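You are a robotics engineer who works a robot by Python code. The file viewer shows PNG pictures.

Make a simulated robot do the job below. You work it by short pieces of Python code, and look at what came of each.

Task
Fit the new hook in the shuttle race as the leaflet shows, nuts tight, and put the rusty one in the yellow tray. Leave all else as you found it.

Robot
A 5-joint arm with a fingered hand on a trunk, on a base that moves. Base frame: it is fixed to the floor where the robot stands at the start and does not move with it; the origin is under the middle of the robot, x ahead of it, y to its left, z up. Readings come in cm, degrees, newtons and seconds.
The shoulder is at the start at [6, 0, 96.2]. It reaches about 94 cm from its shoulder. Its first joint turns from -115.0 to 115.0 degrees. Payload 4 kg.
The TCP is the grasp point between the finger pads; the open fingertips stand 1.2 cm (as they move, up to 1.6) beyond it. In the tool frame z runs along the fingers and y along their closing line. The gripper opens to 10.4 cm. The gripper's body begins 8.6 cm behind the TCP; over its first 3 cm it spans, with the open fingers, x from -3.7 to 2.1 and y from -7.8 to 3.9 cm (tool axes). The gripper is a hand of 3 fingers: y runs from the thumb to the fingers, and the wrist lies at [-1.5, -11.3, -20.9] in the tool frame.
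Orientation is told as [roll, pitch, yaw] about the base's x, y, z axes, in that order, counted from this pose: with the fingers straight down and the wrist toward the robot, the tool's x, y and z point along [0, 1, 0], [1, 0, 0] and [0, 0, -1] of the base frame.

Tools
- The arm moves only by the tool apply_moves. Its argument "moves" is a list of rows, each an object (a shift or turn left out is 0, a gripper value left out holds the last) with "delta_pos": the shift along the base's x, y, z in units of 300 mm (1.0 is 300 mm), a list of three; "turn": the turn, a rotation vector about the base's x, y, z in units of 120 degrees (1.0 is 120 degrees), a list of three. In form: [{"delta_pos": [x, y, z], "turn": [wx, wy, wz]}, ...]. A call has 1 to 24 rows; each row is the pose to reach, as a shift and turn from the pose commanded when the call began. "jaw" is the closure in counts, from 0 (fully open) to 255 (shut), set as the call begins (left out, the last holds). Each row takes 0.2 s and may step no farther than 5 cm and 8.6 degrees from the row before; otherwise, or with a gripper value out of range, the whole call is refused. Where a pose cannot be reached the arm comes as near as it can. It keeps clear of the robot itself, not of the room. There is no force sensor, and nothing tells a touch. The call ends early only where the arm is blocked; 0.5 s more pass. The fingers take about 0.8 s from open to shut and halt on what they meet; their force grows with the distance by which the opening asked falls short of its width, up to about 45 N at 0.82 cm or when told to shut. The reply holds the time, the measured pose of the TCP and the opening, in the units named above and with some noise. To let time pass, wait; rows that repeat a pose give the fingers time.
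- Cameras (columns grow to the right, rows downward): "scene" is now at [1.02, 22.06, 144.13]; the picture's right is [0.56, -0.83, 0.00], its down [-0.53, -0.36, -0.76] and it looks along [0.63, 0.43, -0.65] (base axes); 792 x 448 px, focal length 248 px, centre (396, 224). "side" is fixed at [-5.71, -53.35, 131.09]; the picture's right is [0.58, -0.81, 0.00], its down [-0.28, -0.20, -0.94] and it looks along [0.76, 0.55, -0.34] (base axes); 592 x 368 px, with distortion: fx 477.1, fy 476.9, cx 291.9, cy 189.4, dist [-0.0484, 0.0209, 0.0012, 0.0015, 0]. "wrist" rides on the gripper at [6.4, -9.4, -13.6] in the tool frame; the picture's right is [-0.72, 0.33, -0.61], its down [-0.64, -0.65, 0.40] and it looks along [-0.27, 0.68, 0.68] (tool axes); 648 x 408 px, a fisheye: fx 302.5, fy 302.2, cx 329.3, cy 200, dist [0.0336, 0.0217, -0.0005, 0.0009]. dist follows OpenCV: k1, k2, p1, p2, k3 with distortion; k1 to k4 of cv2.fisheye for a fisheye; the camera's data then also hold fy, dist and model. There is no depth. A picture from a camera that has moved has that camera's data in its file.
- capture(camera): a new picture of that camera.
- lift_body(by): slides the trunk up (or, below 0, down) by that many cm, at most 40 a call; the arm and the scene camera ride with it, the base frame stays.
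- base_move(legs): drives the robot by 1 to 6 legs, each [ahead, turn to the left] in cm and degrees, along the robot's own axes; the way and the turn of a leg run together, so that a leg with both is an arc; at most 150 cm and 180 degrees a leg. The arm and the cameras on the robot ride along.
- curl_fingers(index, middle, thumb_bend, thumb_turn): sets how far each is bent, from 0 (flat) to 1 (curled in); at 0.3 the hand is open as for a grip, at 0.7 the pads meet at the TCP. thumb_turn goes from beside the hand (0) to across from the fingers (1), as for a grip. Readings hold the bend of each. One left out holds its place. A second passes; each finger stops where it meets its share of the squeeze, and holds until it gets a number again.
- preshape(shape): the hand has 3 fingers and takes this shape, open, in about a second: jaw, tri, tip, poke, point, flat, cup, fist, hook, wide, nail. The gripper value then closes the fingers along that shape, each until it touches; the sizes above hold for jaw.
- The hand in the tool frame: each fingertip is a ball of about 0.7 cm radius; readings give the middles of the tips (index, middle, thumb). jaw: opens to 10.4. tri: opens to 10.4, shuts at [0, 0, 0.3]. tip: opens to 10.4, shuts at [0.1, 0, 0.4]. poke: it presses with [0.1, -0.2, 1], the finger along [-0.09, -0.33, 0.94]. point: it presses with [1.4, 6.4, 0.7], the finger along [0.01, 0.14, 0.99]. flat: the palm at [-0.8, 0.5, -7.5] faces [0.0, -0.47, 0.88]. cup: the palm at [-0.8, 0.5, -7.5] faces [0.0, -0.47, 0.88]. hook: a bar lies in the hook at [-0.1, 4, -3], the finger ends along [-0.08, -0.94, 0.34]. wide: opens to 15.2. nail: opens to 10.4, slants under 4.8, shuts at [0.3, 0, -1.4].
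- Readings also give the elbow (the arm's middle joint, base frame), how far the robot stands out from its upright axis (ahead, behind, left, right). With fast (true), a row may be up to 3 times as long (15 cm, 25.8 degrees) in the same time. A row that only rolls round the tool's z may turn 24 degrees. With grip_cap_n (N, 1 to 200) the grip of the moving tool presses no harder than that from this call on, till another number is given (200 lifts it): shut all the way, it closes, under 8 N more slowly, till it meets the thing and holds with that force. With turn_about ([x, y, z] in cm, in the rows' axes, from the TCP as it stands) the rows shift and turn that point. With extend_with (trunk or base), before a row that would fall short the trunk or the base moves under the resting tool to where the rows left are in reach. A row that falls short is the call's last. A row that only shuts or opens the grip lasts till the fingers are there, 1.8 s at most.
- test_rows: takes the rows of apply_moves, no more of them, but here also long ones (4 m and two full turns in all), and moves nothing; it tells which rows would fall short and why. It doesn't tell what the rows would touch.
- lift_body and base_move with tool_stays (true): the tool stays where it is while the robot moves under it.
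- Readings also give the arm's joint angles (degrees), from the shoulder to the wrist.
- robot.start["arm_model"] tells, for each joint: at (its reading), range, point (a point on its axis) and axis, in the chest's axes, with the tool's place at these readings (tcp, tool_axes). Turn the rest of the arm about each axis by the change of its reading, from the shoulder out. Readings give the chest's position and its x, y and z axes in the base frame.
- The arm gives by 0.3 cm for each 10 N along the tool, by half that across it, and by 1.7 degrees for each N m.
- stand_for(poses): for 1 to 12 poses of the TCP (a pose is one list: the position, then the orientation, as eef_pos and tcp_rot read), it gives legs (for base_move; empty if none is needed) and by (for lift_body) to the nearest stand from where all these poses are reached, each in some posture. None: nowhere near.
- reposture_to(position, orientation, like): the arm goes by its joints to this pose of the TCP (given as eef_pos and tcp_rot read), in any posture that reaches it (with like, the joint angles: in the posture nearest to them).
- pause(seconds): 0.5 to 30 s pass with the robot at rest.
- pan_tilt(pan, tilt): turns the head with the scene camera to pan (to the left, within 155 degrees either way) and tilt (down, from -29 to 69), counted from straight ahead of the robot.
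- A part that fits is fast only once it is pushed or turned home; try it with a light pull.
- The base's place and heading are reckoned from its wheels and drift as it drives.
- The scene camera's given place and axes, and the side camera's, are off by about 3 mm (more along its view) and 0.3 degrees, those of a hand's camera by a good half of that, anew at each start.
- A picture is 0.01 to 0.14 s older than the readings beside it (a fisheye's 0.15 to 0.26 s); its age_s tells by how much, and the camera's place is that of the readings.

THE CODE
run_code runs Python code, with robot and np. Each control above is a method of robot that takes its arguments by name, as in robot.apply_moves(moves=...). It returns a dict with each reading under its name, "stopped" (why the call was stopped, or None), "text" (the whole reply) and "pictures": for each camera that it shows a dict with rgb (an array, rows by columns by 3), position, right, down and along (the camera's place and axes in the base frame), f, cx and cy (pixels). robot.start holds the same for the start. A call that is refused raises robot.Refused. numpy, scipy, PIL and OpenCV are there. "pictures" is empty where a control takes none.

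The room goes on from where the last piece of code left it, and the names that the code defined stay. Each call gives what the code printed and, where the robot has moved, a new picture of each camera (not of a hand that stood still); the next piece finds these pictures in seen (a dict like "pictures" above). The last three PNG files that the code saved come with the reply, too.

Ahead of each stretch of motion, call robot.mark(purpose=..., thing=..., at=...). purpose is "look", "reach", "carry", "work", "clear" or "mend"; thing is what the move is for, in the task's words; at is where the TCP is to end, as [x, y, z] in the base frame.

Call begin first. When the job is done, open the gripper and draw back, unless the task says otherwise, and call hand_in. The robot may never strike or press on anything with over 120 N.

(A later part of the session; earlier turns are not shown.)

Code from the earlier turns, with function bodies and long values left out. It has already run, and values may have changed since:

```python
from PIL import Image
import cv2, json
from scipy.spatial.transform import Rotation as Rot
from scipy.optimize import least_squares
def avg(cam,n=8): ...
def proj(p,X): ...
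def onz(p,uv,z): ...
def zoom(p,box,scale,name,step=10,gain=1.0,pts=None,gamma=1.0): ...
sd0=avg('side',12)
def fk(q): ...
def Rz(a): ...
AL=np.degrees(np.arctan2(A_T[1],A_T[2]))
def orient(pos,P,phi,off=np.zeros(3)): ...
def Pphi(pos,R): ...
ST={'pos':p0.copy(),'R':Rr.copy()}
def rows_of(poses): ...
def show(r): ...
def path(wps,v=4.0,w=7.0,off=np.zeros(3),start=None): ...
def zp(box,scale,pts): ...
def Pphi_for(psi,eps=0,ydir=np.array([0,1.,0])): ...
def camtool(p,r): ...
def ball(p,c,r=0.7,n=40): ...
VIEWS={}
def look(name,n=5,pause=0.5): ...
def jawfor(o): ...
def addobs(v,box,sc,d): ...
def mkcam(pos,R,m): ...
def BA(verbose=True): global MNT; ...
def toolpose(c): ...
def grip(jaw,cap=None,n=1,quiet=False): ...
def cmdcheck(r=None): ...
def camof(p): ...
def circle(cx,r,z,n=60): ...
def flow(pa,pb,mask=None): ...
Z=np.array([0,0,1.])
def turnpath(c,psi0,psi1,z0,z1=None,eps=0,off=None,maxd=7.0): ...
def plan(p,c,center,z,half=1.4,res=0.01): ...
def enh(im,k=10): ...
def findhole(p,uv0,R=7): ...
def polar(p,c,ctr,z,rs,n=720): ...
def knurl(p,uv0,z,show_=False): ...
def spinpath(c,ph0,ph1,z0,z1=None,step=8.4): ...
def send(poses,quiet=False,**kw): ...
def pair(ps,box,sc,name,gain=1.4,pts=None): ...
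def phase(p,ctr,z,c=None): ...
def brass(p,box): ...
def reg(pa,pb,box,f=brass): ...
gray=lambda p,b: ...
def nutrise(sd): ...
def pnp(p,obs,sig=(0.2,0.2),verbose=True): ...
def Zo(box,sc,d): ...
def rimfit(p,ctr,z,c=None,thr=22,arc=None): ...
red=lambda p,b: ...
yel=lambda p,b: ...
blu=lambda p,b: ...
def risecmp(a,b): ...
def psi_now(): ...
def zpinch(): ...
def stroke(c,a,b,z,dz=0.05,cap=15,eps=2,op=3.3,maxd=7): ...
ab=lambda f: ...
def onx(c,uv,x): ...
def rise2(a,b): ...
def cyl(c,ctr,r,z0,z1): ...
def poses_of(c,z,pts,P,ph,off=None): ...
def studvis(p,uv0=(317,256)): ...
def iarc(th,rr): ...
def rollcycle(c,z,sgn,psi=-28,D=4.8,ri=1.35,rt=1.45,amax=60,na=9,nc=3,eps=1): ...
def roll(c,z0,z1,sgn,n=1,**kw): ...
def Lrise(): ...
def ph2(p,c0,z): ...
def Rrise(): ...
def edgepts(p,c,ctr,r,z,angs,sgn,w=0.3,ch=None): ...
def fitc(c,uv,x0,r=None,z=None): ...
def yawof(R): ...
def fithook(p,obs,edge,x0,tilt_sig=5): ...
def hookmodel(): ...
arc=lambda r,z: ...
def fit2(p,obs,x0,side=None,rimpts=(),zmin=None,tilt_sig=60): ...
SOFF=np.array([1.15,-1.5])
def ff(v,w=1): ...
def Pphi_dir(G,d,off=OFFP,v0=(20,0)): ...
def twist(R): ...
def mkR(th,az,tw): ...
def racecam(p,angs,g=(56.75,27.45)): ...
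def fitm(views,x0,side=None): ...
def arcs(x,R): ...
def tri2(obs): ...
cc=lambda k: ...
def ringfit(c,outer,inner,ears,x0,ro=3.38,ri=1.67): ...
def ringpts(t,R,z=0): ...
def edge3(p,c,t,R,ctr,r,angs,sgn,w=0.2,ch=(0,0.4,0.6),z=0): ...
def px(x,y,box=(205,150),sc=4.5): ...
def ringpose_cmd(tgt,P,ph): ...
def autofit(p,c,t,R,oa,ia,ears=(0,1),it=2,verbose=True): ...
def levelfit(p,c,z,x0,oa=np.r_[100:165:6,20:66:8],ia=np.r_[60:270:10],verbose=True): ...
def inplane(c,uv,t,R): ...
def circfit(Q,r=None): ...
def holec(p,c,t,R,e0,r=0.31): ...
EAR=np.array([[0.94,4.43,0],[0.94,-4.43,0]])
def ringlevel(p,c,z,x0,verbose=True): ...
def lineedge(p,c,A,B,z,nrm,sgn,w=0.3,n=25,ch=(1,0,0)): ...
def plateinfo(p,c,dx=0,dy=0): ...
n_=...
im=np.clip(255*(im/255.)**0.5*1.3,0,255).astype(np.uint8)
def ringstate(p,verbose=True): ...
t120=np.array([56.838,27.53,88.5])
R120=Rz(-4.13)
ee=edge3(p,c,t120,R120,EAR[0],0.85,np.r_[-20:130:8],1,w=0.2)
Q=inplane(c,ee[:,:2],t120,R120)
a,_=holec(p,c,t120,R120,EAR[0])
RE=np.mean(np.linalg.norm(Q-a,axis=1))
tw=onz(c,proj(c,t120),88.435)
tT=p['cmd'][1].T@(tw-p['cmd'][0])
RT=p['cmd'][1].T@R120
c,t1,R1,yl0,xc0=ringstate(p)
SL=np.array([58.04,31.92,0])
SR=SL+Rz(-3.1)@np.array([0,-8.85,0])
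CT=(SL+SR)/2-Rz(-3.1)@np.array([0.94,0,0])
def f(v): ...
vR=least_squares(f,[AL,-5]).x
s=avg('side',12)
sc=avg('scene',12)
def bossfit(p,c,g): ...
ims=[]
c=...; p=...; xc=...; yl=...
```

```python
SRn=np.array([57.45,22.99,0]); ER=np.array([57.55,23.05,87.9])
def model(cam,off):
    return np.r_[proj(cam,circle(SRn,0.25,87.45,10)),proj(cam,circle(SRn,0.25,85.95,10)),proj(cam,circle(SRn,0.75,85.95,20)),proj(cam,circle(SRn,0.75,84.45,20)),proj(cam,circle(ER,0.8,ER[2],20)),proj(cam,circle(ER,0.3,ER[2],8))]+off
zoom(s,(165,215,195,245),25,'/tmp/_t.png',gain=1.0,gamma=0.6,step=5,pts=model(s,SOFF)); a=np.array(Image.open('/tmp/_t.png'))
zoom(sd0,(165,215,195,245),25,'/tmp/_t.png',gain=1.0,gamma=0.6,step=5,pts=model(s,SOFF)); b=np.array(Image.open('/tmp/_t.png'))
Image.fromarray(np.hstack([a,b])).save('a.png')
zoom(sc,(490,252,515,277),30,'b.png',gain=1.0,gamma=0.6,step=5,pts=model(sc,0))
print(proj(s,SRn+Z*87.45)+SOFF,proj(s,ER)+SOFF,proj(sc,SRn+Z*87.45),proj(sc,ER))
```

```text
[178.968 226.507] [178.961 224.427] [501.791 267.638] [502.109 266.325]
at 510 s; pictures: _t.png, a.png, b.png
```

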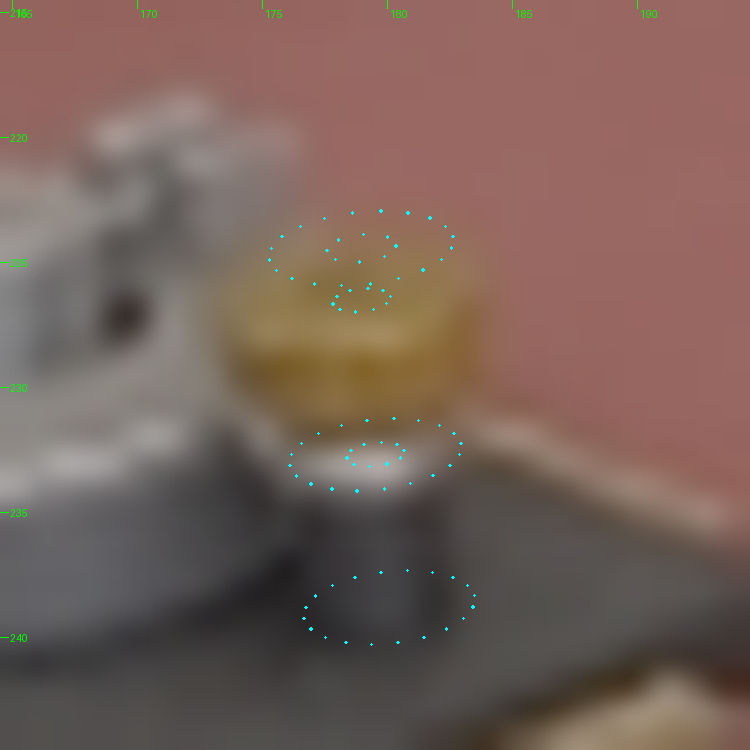

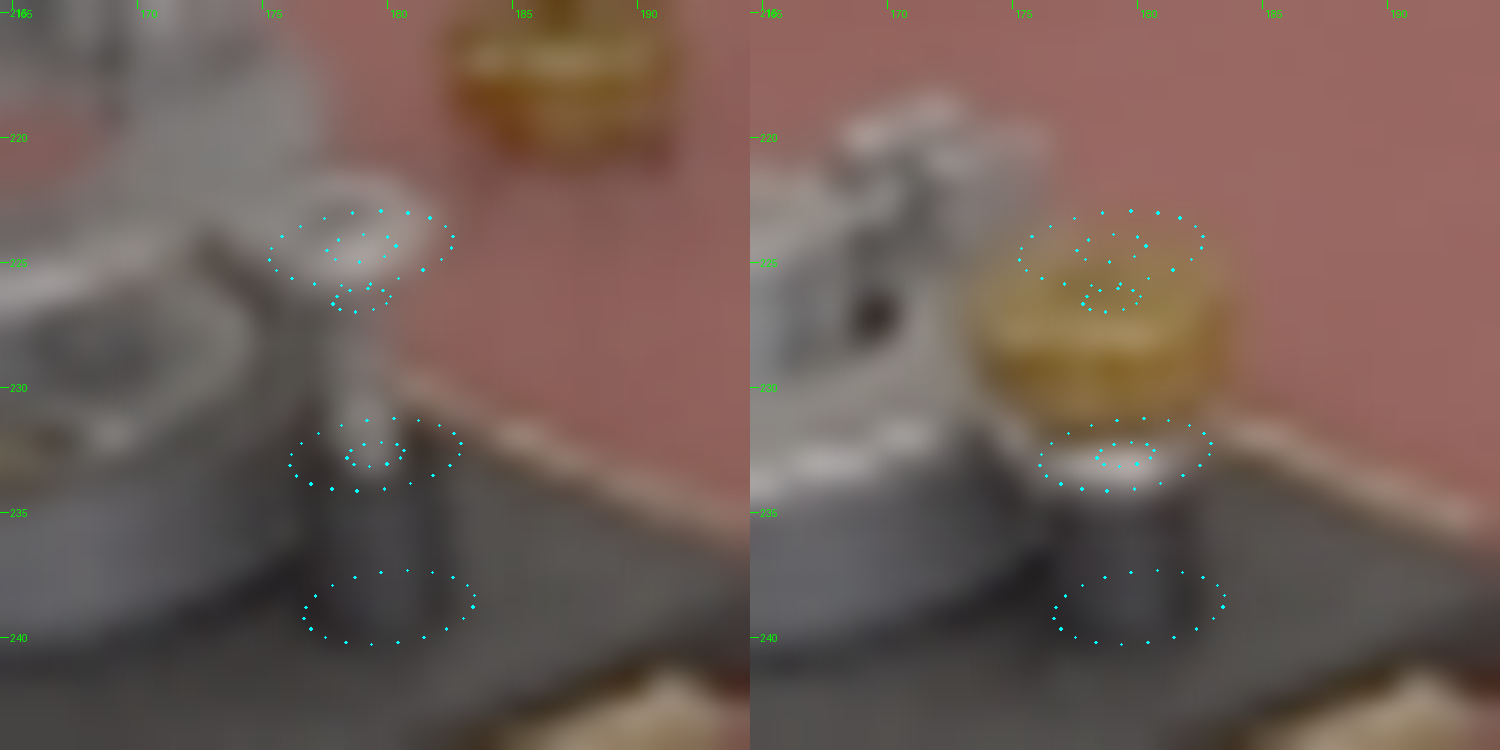

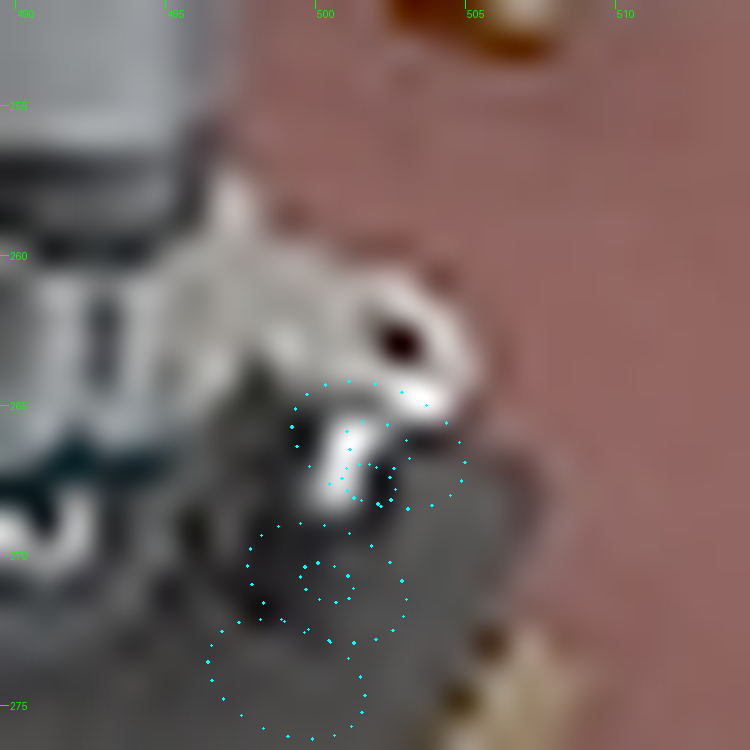

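```python
def jac(cam,X): return np.array([(proj(cam,X+e*0.1)-proj(cam,X-e*0.1))/0.2 for e in np.eye(3)]).T
Js=jac(s,ER); Jc=jac(sc,ER); print(Js,Jc)
def cent(p,box,ch,sgn,bg=None):
    a=p['rgb'].astype(float)[box[1]:box[3],box[0]:box[2]]@np.array(ch); print(box); print(np.round(a).astype(int))
cent(s,(174,220,184,236),(0,.5,.5),1); cent(sc,(498,259,507,271),(0,.5,.5),1)
```

```text
[[ 3.448 -3.066 -0.372]
 [-1.51  -1.091 -4.143]] [[ 1.002 -3.464  0.947]
 [-2.201 -1.496 -2.238]]
(174, 220, 184, 236)
[[ 78  78  78  70  55  50  48  46  43  34]
 [ 77  78  72  65  59  55  51  47  45  37]
 [ 76  76  78  80  84  83  80  60  48  40]
 [ 78  82  82  74  68  76  88  84  62  44]
 [ 66  78  82  76  86 100 100  87  60  46]
 [ 42  54  68  85 103 112  93  71  52  48]
 [ 34  34  48  62  70  72  58  54  51  50]
 [ 56  32  36  38  46  56  55  52  50  48]
 [ 63  40  36  38  50  58  55  50  48  48]
 [ 56  36  36  36  52  63  60  52  48  47]
 [ 44  33  36  34  50  63  58  64  60  50]
 [ 36  34  32  25  50  76  60  40  48  55]
 [ 36  30  23  20  44  66  57  20  24  32]
 [ 28  22  20  16  26  56  50  20  20  29]
 [ 26  23  20  15  20  26  28  21  24  34]
 [ 28  22  22  16  21  26  28  24  22  32]]
(498, 259, 507, 271)
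[[ 98  41  47  50  52  50  53  52  54]
 [106 108  94  54  43  44  50  52  54]
 [110 113 118 118 128 130  40  47  52]
 [110 109 110 128  74 122 148  68  49]
 [ 89 152 118 124  58   0 142 110  46]
 [ 24  78 100 136 144 138 130 122  46]
 [ 15  24  34  60  70 191 214  56  50]
 [ 26  11  16 214 137  31  20  32  57]
 [ 13  14  51 219  24  34  38  38  31]
 [ 22  16  87 151  10  30  44  44  42]
 [  9  10  18  22  12  38  42  42  42]
 [  8  10  13  30  28  40  38  40  36]]
at 510 s; pictures: none, as the robot has not moved
```

```python
def fullfit(p,us,uc,SRb,usb=(179.25,232.9),ucb=(500.7,267.95),wext=1.0,prior=1.0,verbose=True):
    c,t,R,yl,xc=ringstate(p,False); ze=p['r']['eef_pos'][2]-p['cmd'][0][2]
    t0=p['cmd'][0]+p['cmd'][1]@tT+Z*ze; R0=p['cmd'][1]@RT; yd=p['cmd'][1][:,1]
    os_=np.array(usb)-proj(s,SRb); oc_=np.array(ucb)-proj(sc,SRb)
    for it in range(2):
        ei=edge3(p,c,t,R,(0,0),1.64,np.r_[90:290:6],-1,w=0.12)[:,:2]
        eo=edge3(p,c,t,R,(0,0),3.37,np.r_[26:66:4,95:185:5],1,w=0.12)[:,:2]
        ee=edge3(p,c,t,R,EAR[0],0.8,np.r_[-20:130:8],1,w=0.14)[:,:2]
        eh=edge3(p,c,t,R,EAR[0],0.29,np.r_[0:360:20],-1,w=0.12,ch=(0,0,1))[:,:2]
        def f(x):
            tt=x[:3]; Rr=Rot.from_rotvec(x[3:]).as_matrix(); o=[]
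            for uv,ct,r_ in((ei,(0,0),1.635),(eo,(0,0),3.37),(ee,EAR[0][:2],0.8),(eh,EAR[0][:2],0.29)):
                o+=list((np.linalg.norm(inplane(c,uv,tt,Rr)-ct,axis=1)-r_)/0.03)
            X=tt+Rr@EAR[1]
            if us is not None: o+=list(wext*(proj(s,X)+os_-us)/0.15)+list(wext*(proj(sc,X)+oc_-uc)/0.15)
            o+=[prior*(tt[2]-t0[2])/0.06,prior*((Rr[:,2]-R0[:,2])@yd)/0.015]
            return np.array(o)
        s_=least_squares(f,np.r_[t,Rot.from_matrix(R).as_rotvec()],loss='soft_l1'); t=s_.x[:3]; R=Rot.from_rotvec(s_.x[3:]).as_matrix()
    if verbose: print('ring',t.round(3),np.round(twist(R),2),'earL',(t+R@EAR[0]).round(3),'earR',(t+R@EAR[1]).round(3),'cost %.1f'%s_.cost,'tail',s_.fun[-6:].round(1))
    return c,t,R
p=VIEWS['w121']; SRb=np.array([57.45,22.99,85.95])
fullfit(p,None,None,SRb); fullfit(p,None,None,SRb,prior=0.1)
c,t,R=fullfit(p,(178.1,223.3),(502.7,262.9),SRb); fullfit(p,(178.1,223.3),(502.7,262.9),SRb,prior=0.1)
print('w120'); fullfit(VIEWS['w120'],None,None,SRb); fullfit(VIEWS['w120'],None,None,SRb,prior=0.1); fullfit(VIEWS['w120'],(178.3,221.6),(502.9,262.0),np.array([57.55,23.09,85.95]))
print('w119'); fullfit(VIEWS['w119'],None,None,SRb,prior=0.1) if False else None
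zoom(p,(250,165,365,305),7,'a.png',gain=1.3,pts=proj(c,ringpts(t,R)))
```

```text
ring [56.817 27.509 87.899] [  2.03 115.36  -2.67] earL [57.963 31.889 87.776] earR [57.548 23.043 88.053] cost 32.9 tail [-0.2 -0.3  0.7  1.   0.9 -0.3]
ring [56.804 27.509 87.917] [  2.1  113.07  -2.73] earL [57.955 31.887 87.785] earR [57.53  23.042 88.078] cost 32.1 tail [-0.2 -0.3  0.7  1.   0.1 -0. ]
ring [56.757 27.511 87.982] [  2.58 106.56  -3.05] earL [57.933 31.881 87.809] earR [57.458 23.041 88.184] cost 37.8 tail [ 1.3  2.1 -0.5  0.2  2.3  0.2]
ring [56.741 27.51  88.004] [  2.65 103.99  -3.12] earL [57.921 31.879 87.821] earR [57.437 23.04  88.212] cost 36.0 tail [ 0.7  1.6 -0.5  0.1  0.3  0. ]
w120
ring [56.815 27.533 88.556] [  1.1  109.44  -4.84] earL [58.126 31.867 88.485] earR [57.378 23.04  88.641] cost 29.8 tail [-0.3 -0.2 -0.  -0.2  1.6  0.2]
ring [56.793 27.533 88.585] [  1.23 101.54  -4.95] earL [58.112 31.865 88.5  ] earR [57.347 23.04  88.682] cost 27.8 tail [-0.3 -0.1 -0.  -0.1  0.2  0. ]
ring [56.819 27.532 88.559] [  1.3  115.15  -4.77] earL [58.125 31.868 88.482] earR [57.387 23.04  88.657] cost 38.0 tail [-3.1  2.9  2.3  2.6  1.6  0.1]
w119
at 510 s; pictures: a.png
```

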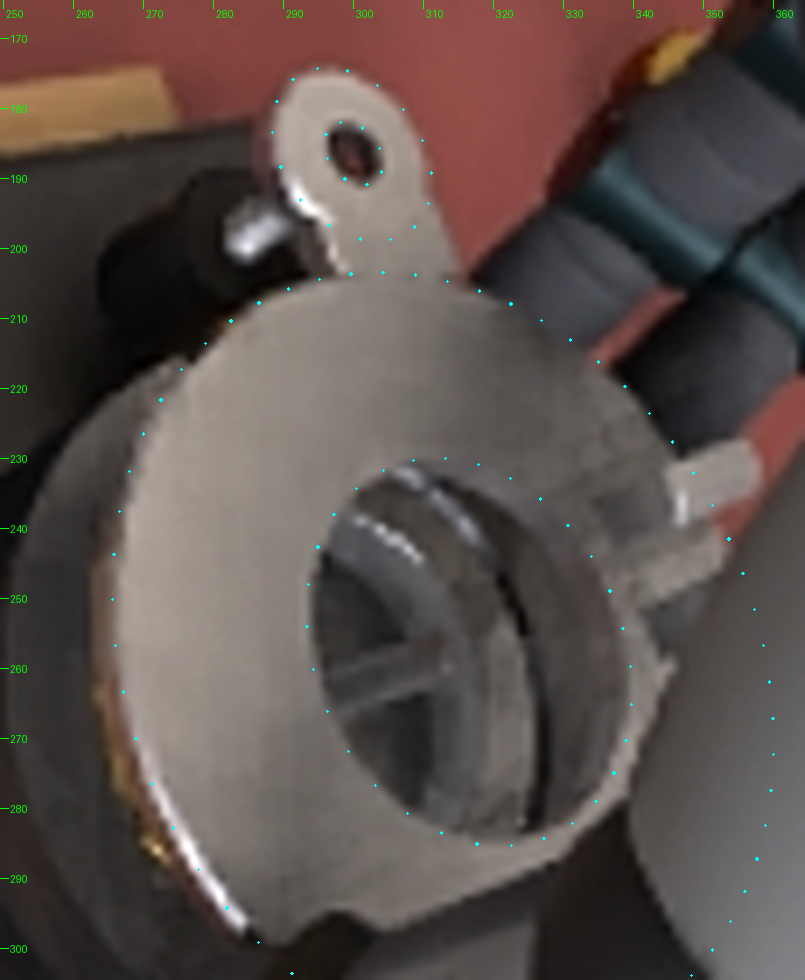

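```python
def nudge(d,dP=0,dph=0,v=0.12,**kw):
    cur=ST['pos']+ST['R']@tT
    return send(path([(cur+np.array(d),ST['P']+dP,ST['phi']+dph,v)],off=tT,w=0.6),quiet=True,**kw)
def earview(name):
    global s,sc
    p=look(name,8,0.5); s=avg('side',10); sc=avg('scene',10)
    c,t,R=fullfit(p,None,None,SRb); g,pts,e=bossfit(p,c,(57.95,31.82)); print('boss',g,e); ringstate(p)
    zoom(p,(255,168,320,222),12,'/tmp/_1.png',gain=1.1,gamma=0.7)
    zoom(s,(168,216,190,238),29.45,'/tmp/_2.png',gain=1.1,gamma=0.7,step=5)
    zoom(sc,(493,255,511,273),36,'/tmp/_3.png',gain=1.0,gamma=0.7,step=5)
    ims=[np.array(Image.open('/tmp/_%d.png'%i))[:646] for i in(1,2,3)]; Image.fromarray(np.hstack(ims)).resize((1560,486)).save('a.png')
    return p
nudge([0,-0.07,-0.04]); nudge([0,0,-0.2])
p=earview('w122')
```

```text
{'stopped': None, 'time': 511.5, 'eef_pos': [56.75, 27.73, 87.86], 'tcp_rot': [-3.1, 0.7, 31.6], 'opening': 6.39, 'bend': [0.46, 0.46, 0.45, 1.0], 'fingertips': [[0.63, 3.85, 0.37], [-1.04, 3.78, 0.45], [-0.11, -3.94, 0.28]], 'joint angles': [-27.5, 21.2, 0.0, 104.3, 0.0, 18.1, -5.1], 'chest position': [0.03, 0.08, 96.18]}
 err pos [ 0.076  0.105 -0.018] rot [-0.122  0.132  0.031]
 cam in cmd tool [  6.448  -9.165 -13.493]
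ring [56.838 27.453 87.668] [  0.64 143.51  -3.09] earL [58.015 31.826 87.649] earR [57.538 22.979 87.704] cost 29.8 tail [ 0.1  0.2 -0.2 -0.9  0.4 -0.8]
boss [57.967 31.81 ] [ 0.011 -0.025  0.046]
ring [56.851 27.444 87.643] yaw -3.78 earL [58.095 31.85  87.58 ] earR [57.497 22.963 87.705] | plate left edge 33.573 race foot x 56.768 ear px [301.45 186.26]
at 512 s; pictures: scene, wrist, side, _2.png, _3.png, a.png
```

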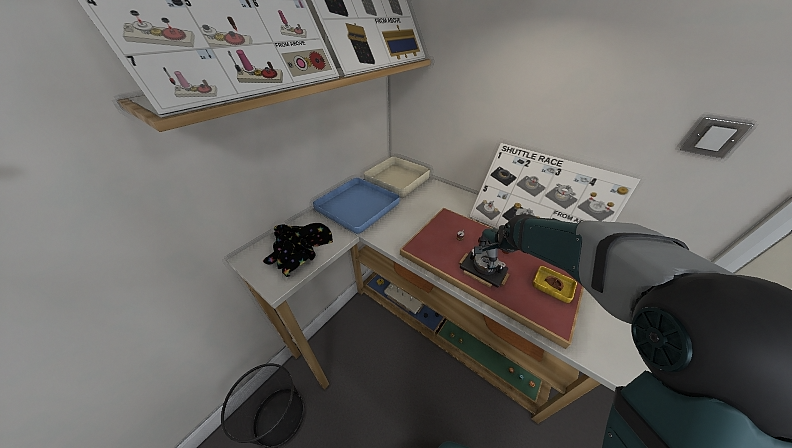

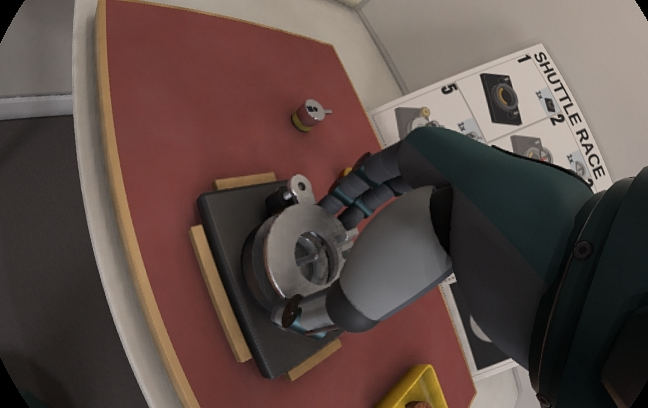

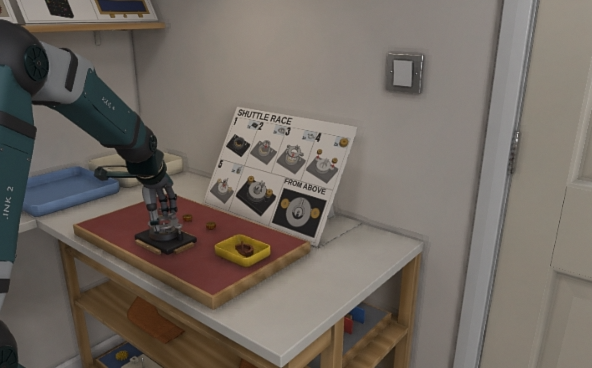

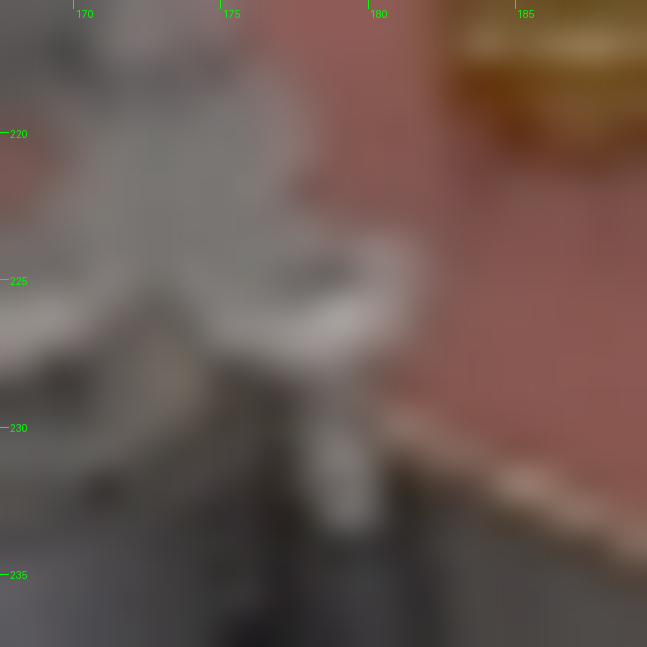

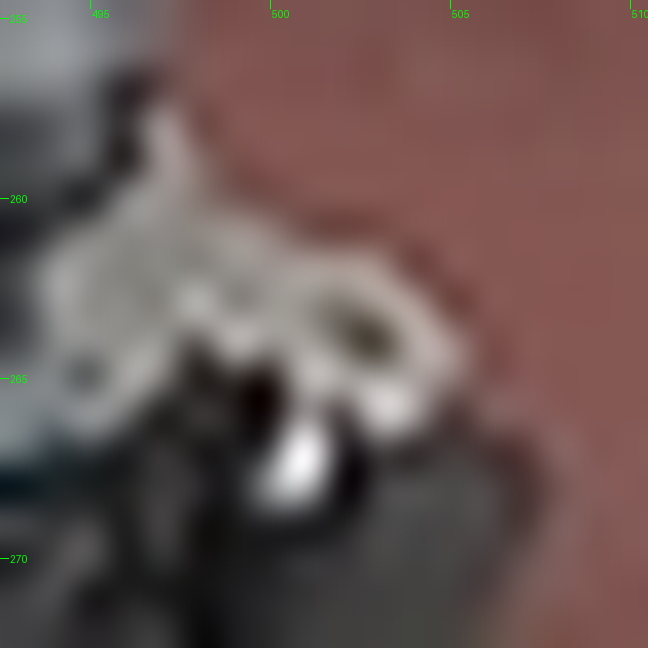

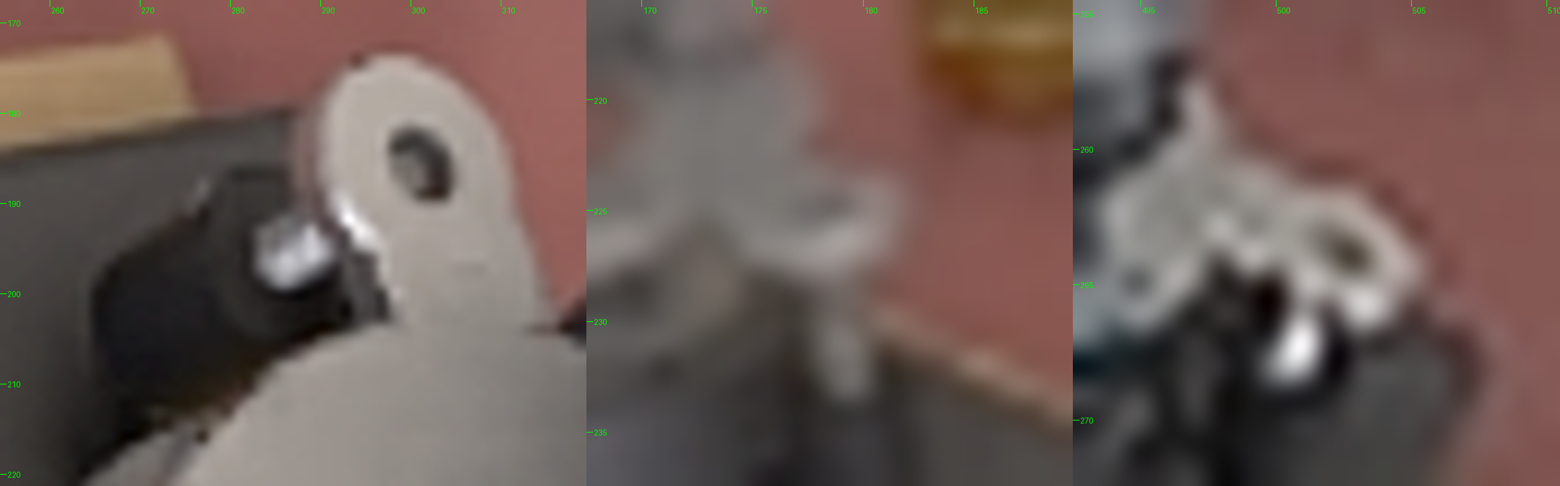

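```python
p=VIEWS['w122']; pp=avg('wrist',24); p['rgb']=pp['rgb']
c,t,R=fullfit(p,(178.3,224.8),(502.6,263.7),np.array([57.49,22.99,85.95])); g,pts,e=bossfit(p,c,(57.95,31.82)); print(g)
ea=t+R@EAR[0]
ims=[]
for pts in(None,np.r_[proj(c,circle(g,0.26,85.95,24)),proj(c,circle(g,0.2,87.45,24)),proj(c,circle(ea,0.3,ea[2],24)),proj(c,circle(ea,0.3,ea[2]-.3,12)),proj(c,circle(g,0.73,85.95,30))]):
    zoom(p,(274,176,310,208),21,'/tmp/_t.png',gain=1.1,gamma=0.7,step=5,pts=pts); ims.append(np.array(Image.open('/tmp/_t.png')))
Image.fromarray(np.hstack(ims)).save('a.png')
print(np.round(p['rgb'][180:192,295:307].mean(2)).astype(int))
```

```text
ring [56.766 27.45  87.772] [  1.12 106.9   -3.41] earL [57.968 31.816 87.697] earR [57.44  22.973 87.859] cost 37.4 tail [ 0.8  2.2 -0.7  1.2  2.2 -0.2]
[57.964 31.808]
[[130 131 131 132 131 129 129 130 128 125 123 125]
 [132 131 133 134 123 112 122 130 129 125 122 122]
 [133 133 135 100  73  58  63  83 107 126 124 121]
 [132 132 130  67  37  28  30  47  77 108 125 121]
 [131 128 119  49  30  35  32  31  43  71 122 121]
 [130 127 120  74  62  60  42  30  25  44 100 117]
 [130 130 129  84  70  67  59  34  21  34  85 113]
 [130 131 133  96  77  69  68  36  19  30  78 110]
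 [129 129 131 115  93  72  63  34  18  28  80 109]
 [126 128 129 125 110  82  42  24  16  36 102 113]
 [124 125 125 125 120 109  87  76  75  87 117 117]
 [133 122 122 123 124 124 123 116 118 121 123 119]]
at 512 s; pictures: _t.png, a.png
```

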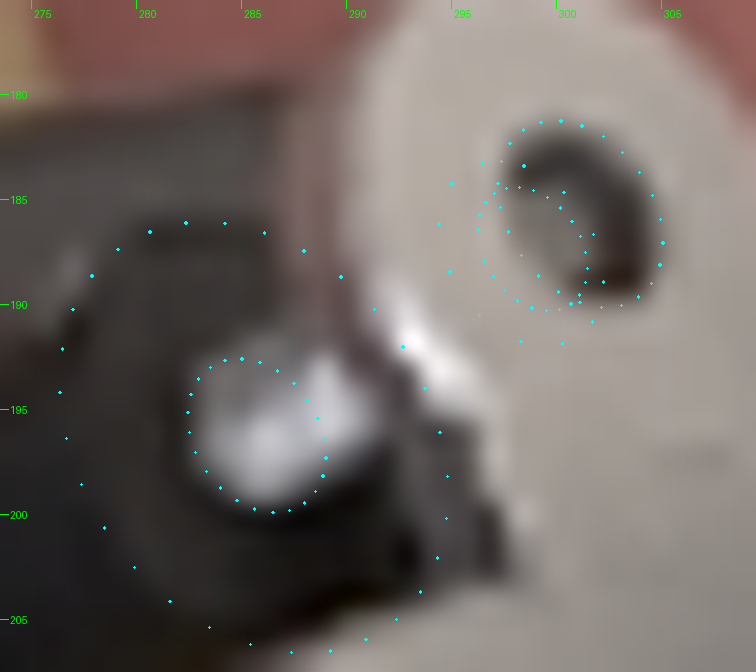

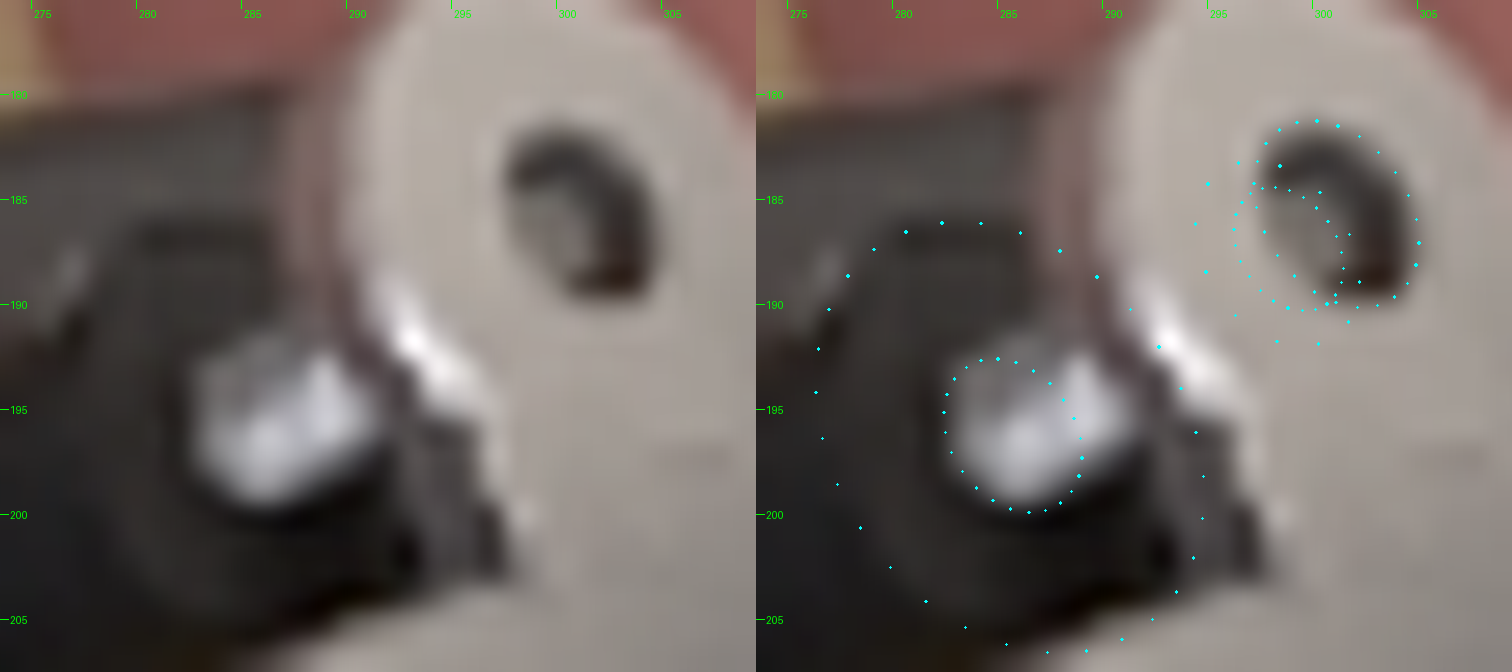

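```python
nudge([0,0,-0.25],v=0.09)
p=earview('w123')
```

```text
{'stopped': None, 'time': 512.8, 'eef_pos': [56.82, 27.79, 87.6], 'tcp_rot': [-3.1, 0.6, 31.6], 'opening': 6.24, 'bend': [0.46, 0.46, 0.47, 0.99], 'fingertips': [[0.56, 3.89, 0.45], [-1.04, 3.78, 0.45], [0.02, -3.81, 0.26]], 'joint angles': [-27.5, 21.3, 0.0, 104.5, 0.0, 17.7, -5.2], 'chest position': [0.03, 0.07, 96.18]}
 err pos [ 0.146  0.165 -0.028] rot [-0.07   0.047  0.031]
 cam in cmd tool [  6.524  -9.244 -13.617]
ring [56.855 27.478 87.496] [  0.54 174.07  -3.17] earL [58.038 31.85  87.503] earR [57.548 23.003 87.507] cost 24.1 tail [-0.2  0.3 -1.1 -1.3  1.9 -1. ]
boss [57.874 31.756] [ 0.019 -0.048  0.051]
ring [56.941 27.458 87.383] yaw -4.21 earL [58.234 31.912 87.319] earR [57.553 22.971 87.445] | plate left edge 33.524 race foot x 56.703 ear px [302.81 185.85]
at 513 s; pictures: scene, wrist, side, _2.png, _3.png, a.png
```

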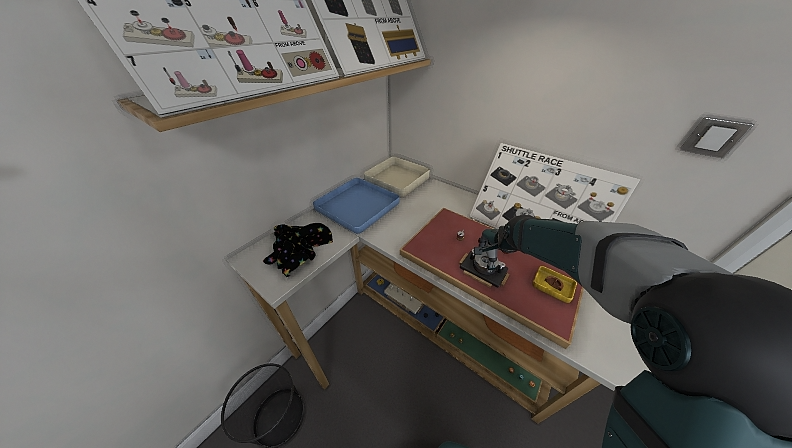

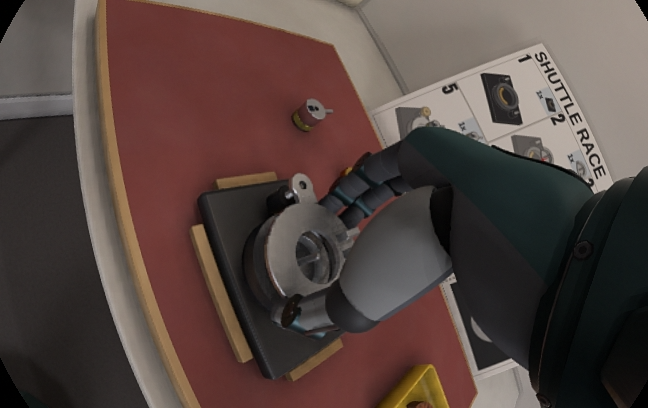

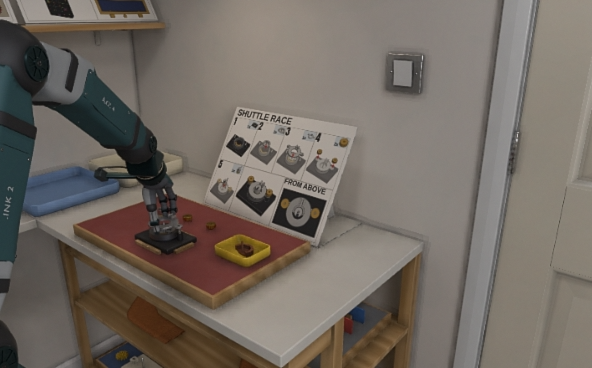

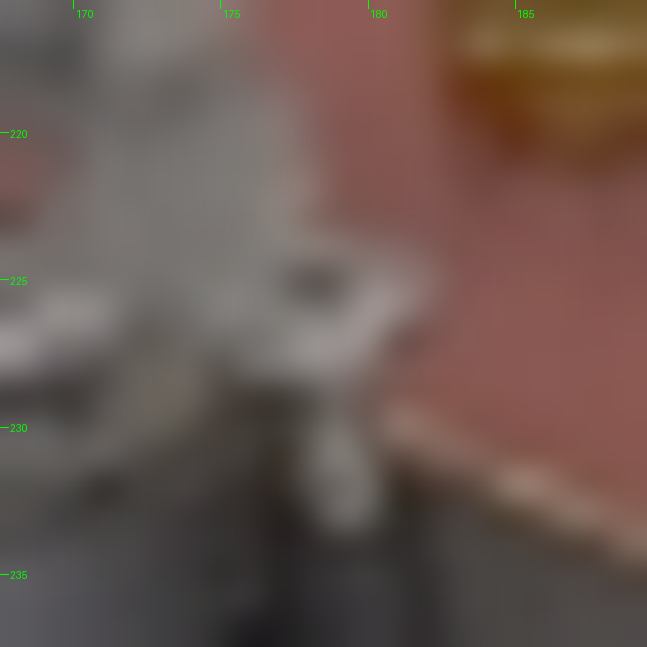

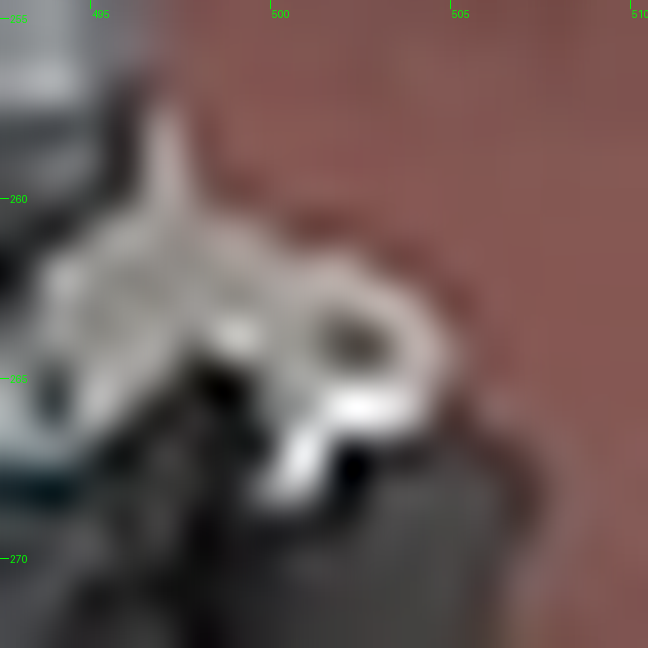

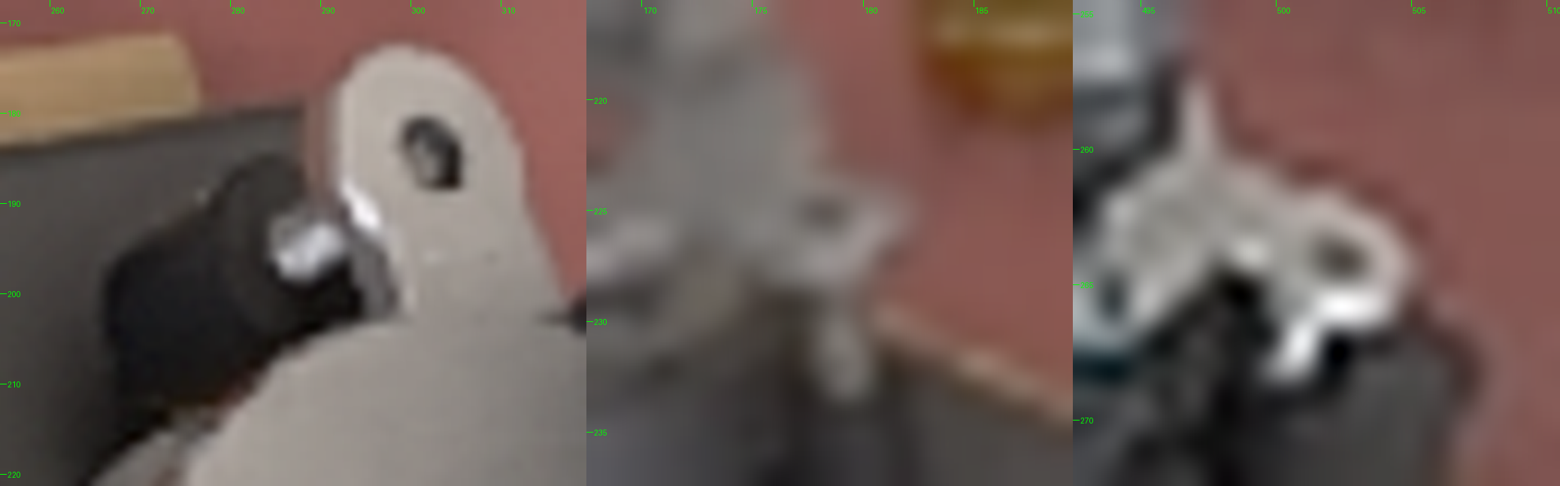

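```python
nudge([-0.01,-0.09,0],v=0.05)
p=earview('w124')
```

```text
{'stopped': None, 'time': 513.8, 'eef_pos': [56.79, 27.65, 87.62], 'tcp_rot': [-3.1, 0.7, 31.6], 'opening': 6.17, 'bend': [0.45, 0.46, 0.47, 0.99], 'fingertips': [[0.56, 3.89, 0.45], [-1.04, 3.78, 0.45], [-0.02, -3.88, 0.31]], 'joint angles': [-27.4, 21.5, 0.0, 104.4, 0.0, 17.7, -5.2], 'chest position': [0.03, 0.09, 96.18]}
 err pos [ 0.126  0.115 -0.008] rot [-0.122  0.132  0.105]
 cam in cmd tool [  6.465  -9.132 -13.554]
ring [56.802 27.446 87.48 ] [  3.9  111.96  -4.22] earL [58.069 31.787 87.238] earR [57.409 22.968 87.779] cost 50.4 tail [0.4 0.8 1.3 2.  1.3 0.2]
boss [57.989 31.783] [ 0.012 -0.022  0.049]
ring [56.839 27.456 87.401] yaw -2.77 earL [57.966 31.737 87.341] earR [57.564 22.986 87.463] | plate left edge 33.551 race foot x 56.775 ear px [299.68 184.73]
at 514 s; pictures: scene, wrist, side, _2.png, _3.png, a.png
```

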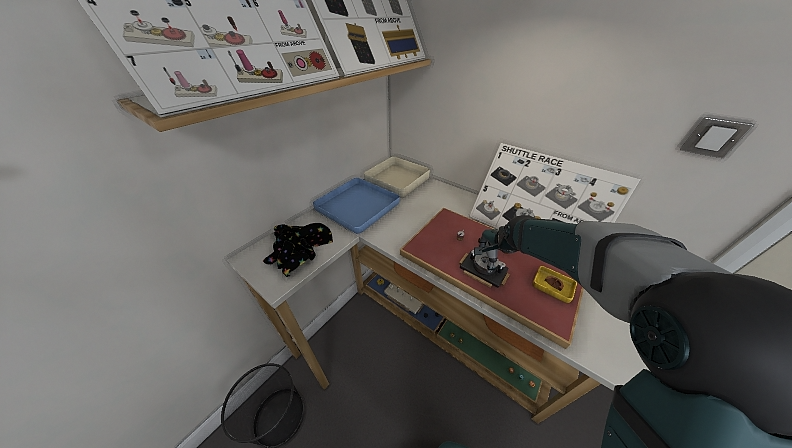

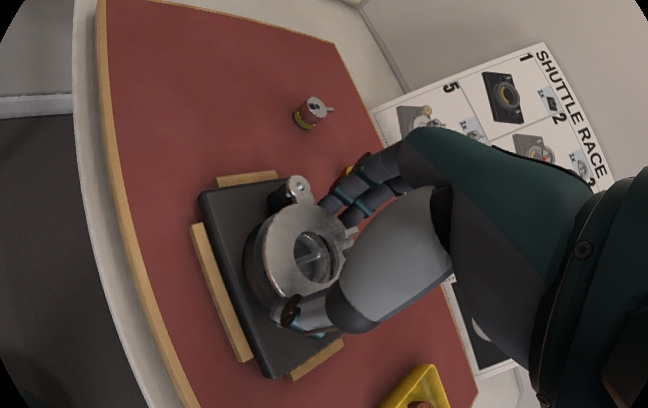

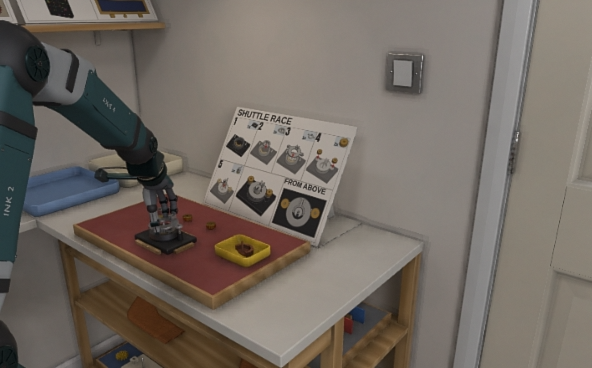

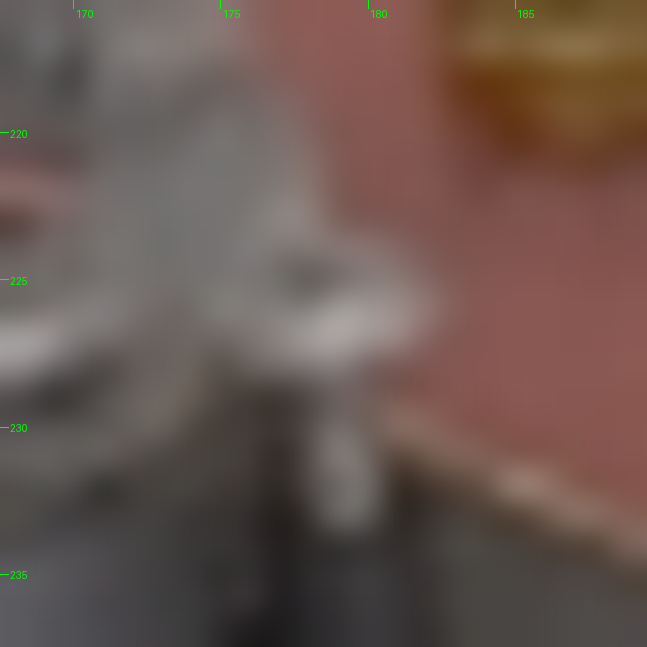

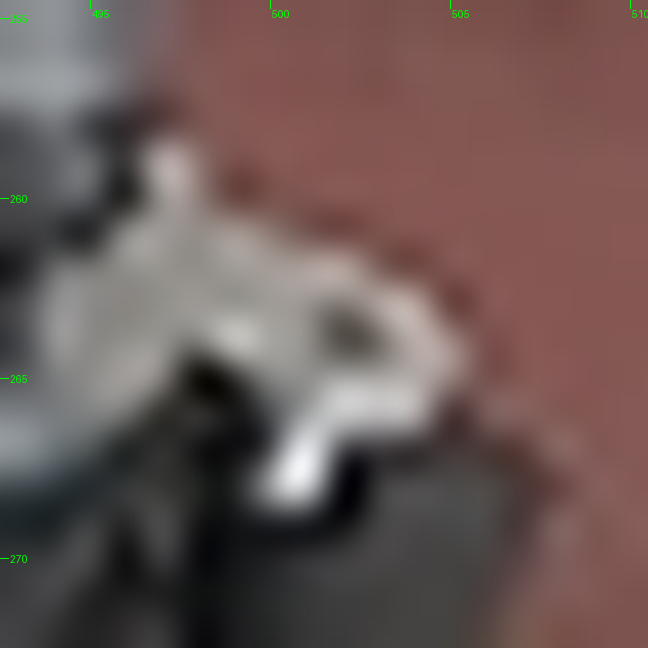

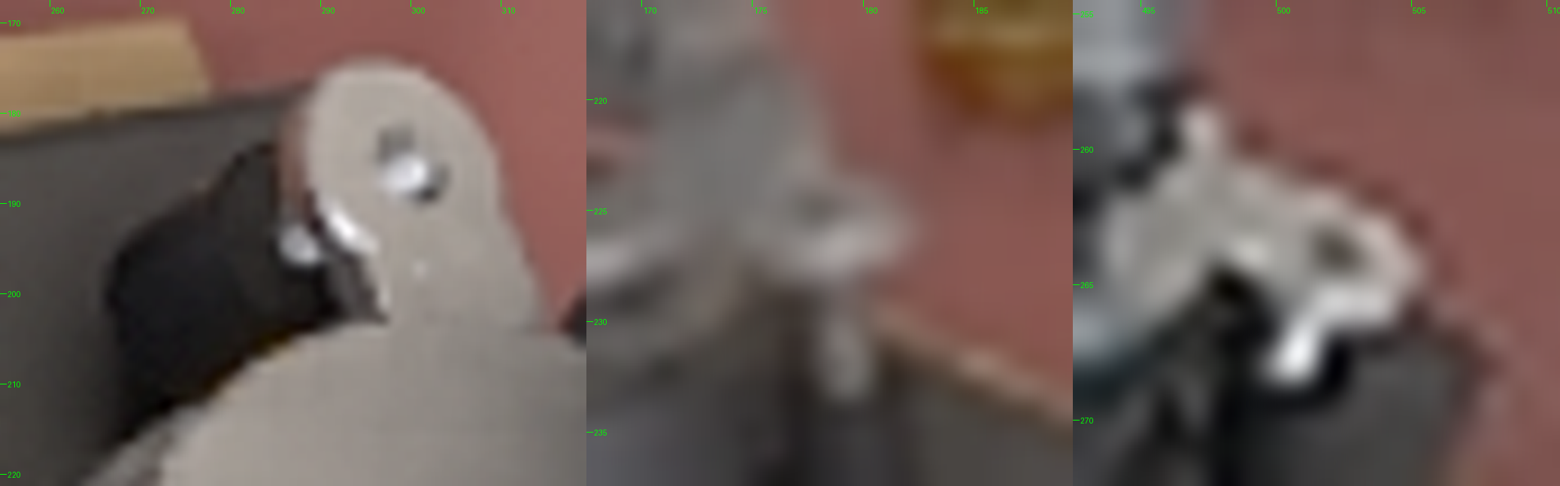

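```python
eLT=ST['R'].T@(np.array([58.0,31.78,87.3])-ST['pos'])
def yawabout(dyaw,d=(0,0,0),n=2):
    cur=ST['pos']+ST['R']@eLT+np.array(d); y0=yawof(ST['R']); pit0=ST['R'][2,1]
    f=lambda v:[yawof(orient(cur,v[0],v[1],eLT)[0])-y0-dyaw, 57.3*(orient(cur,v[0],v[1],eLT)[0][2,1]-pit0)]
    v=least_squares(f,[ST['P'],ST['phi']]).x
    return send(path([(cur,v[0],v[1],0.06)],off=eLT,w=max(0.05,abs(dyaw)*1.3/n)),quiet=True)
yawabout(0.5,(0,-0.02,0))
p=earview('w125')
```

```text
{'stopped': None, 'time': 515.0, 'eef_pos': [56.83, 27.65, 87.55], 'tcp_rot': [-3.5, 0.8, 32.2], 'opening': 6.18, 'bend': [0.45, 0.46, 0.48, 0.99], 'fingertips': [[0.56, 3.89, 0.45], [-1.09, 3.93, 0.39], [-0.02, -3.88, 0.31]], 'joint angles': [-27.4, 21.4, 0.0, 104.4, 0.0, 17.7, -5.9], 'chest position': [0.04, 0.09, 96.18]}
 err pos [ 0.13   0.145 -0.097] rot [-0.196  0.203  0.205]
 cam in cmd tool [  6.449  -9.079 -13.592]
ring [56.898 27.433 87.387] [  3.8  110.22  -3.  ] earL [58.072 31.8   87.142] earR [57.601 22.969 87.681] cost 49.0 tail [ 0.1 -0.   0.3  1.3  0.9  0.4]
boss [57.821 31.768] [ 0.014 -0.02   0.056]
ring [56.92  27.443 87.332] yaw -1.67 earL [57.966 31.752 87.251] earR [57.73  22.989 87.422] | plate left edge 33.528 race foot x 56.660 ear px [299.47 184.34]
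at 515 s; pictures: scene, wrist, side, _2.png, _3.png, a.png
```

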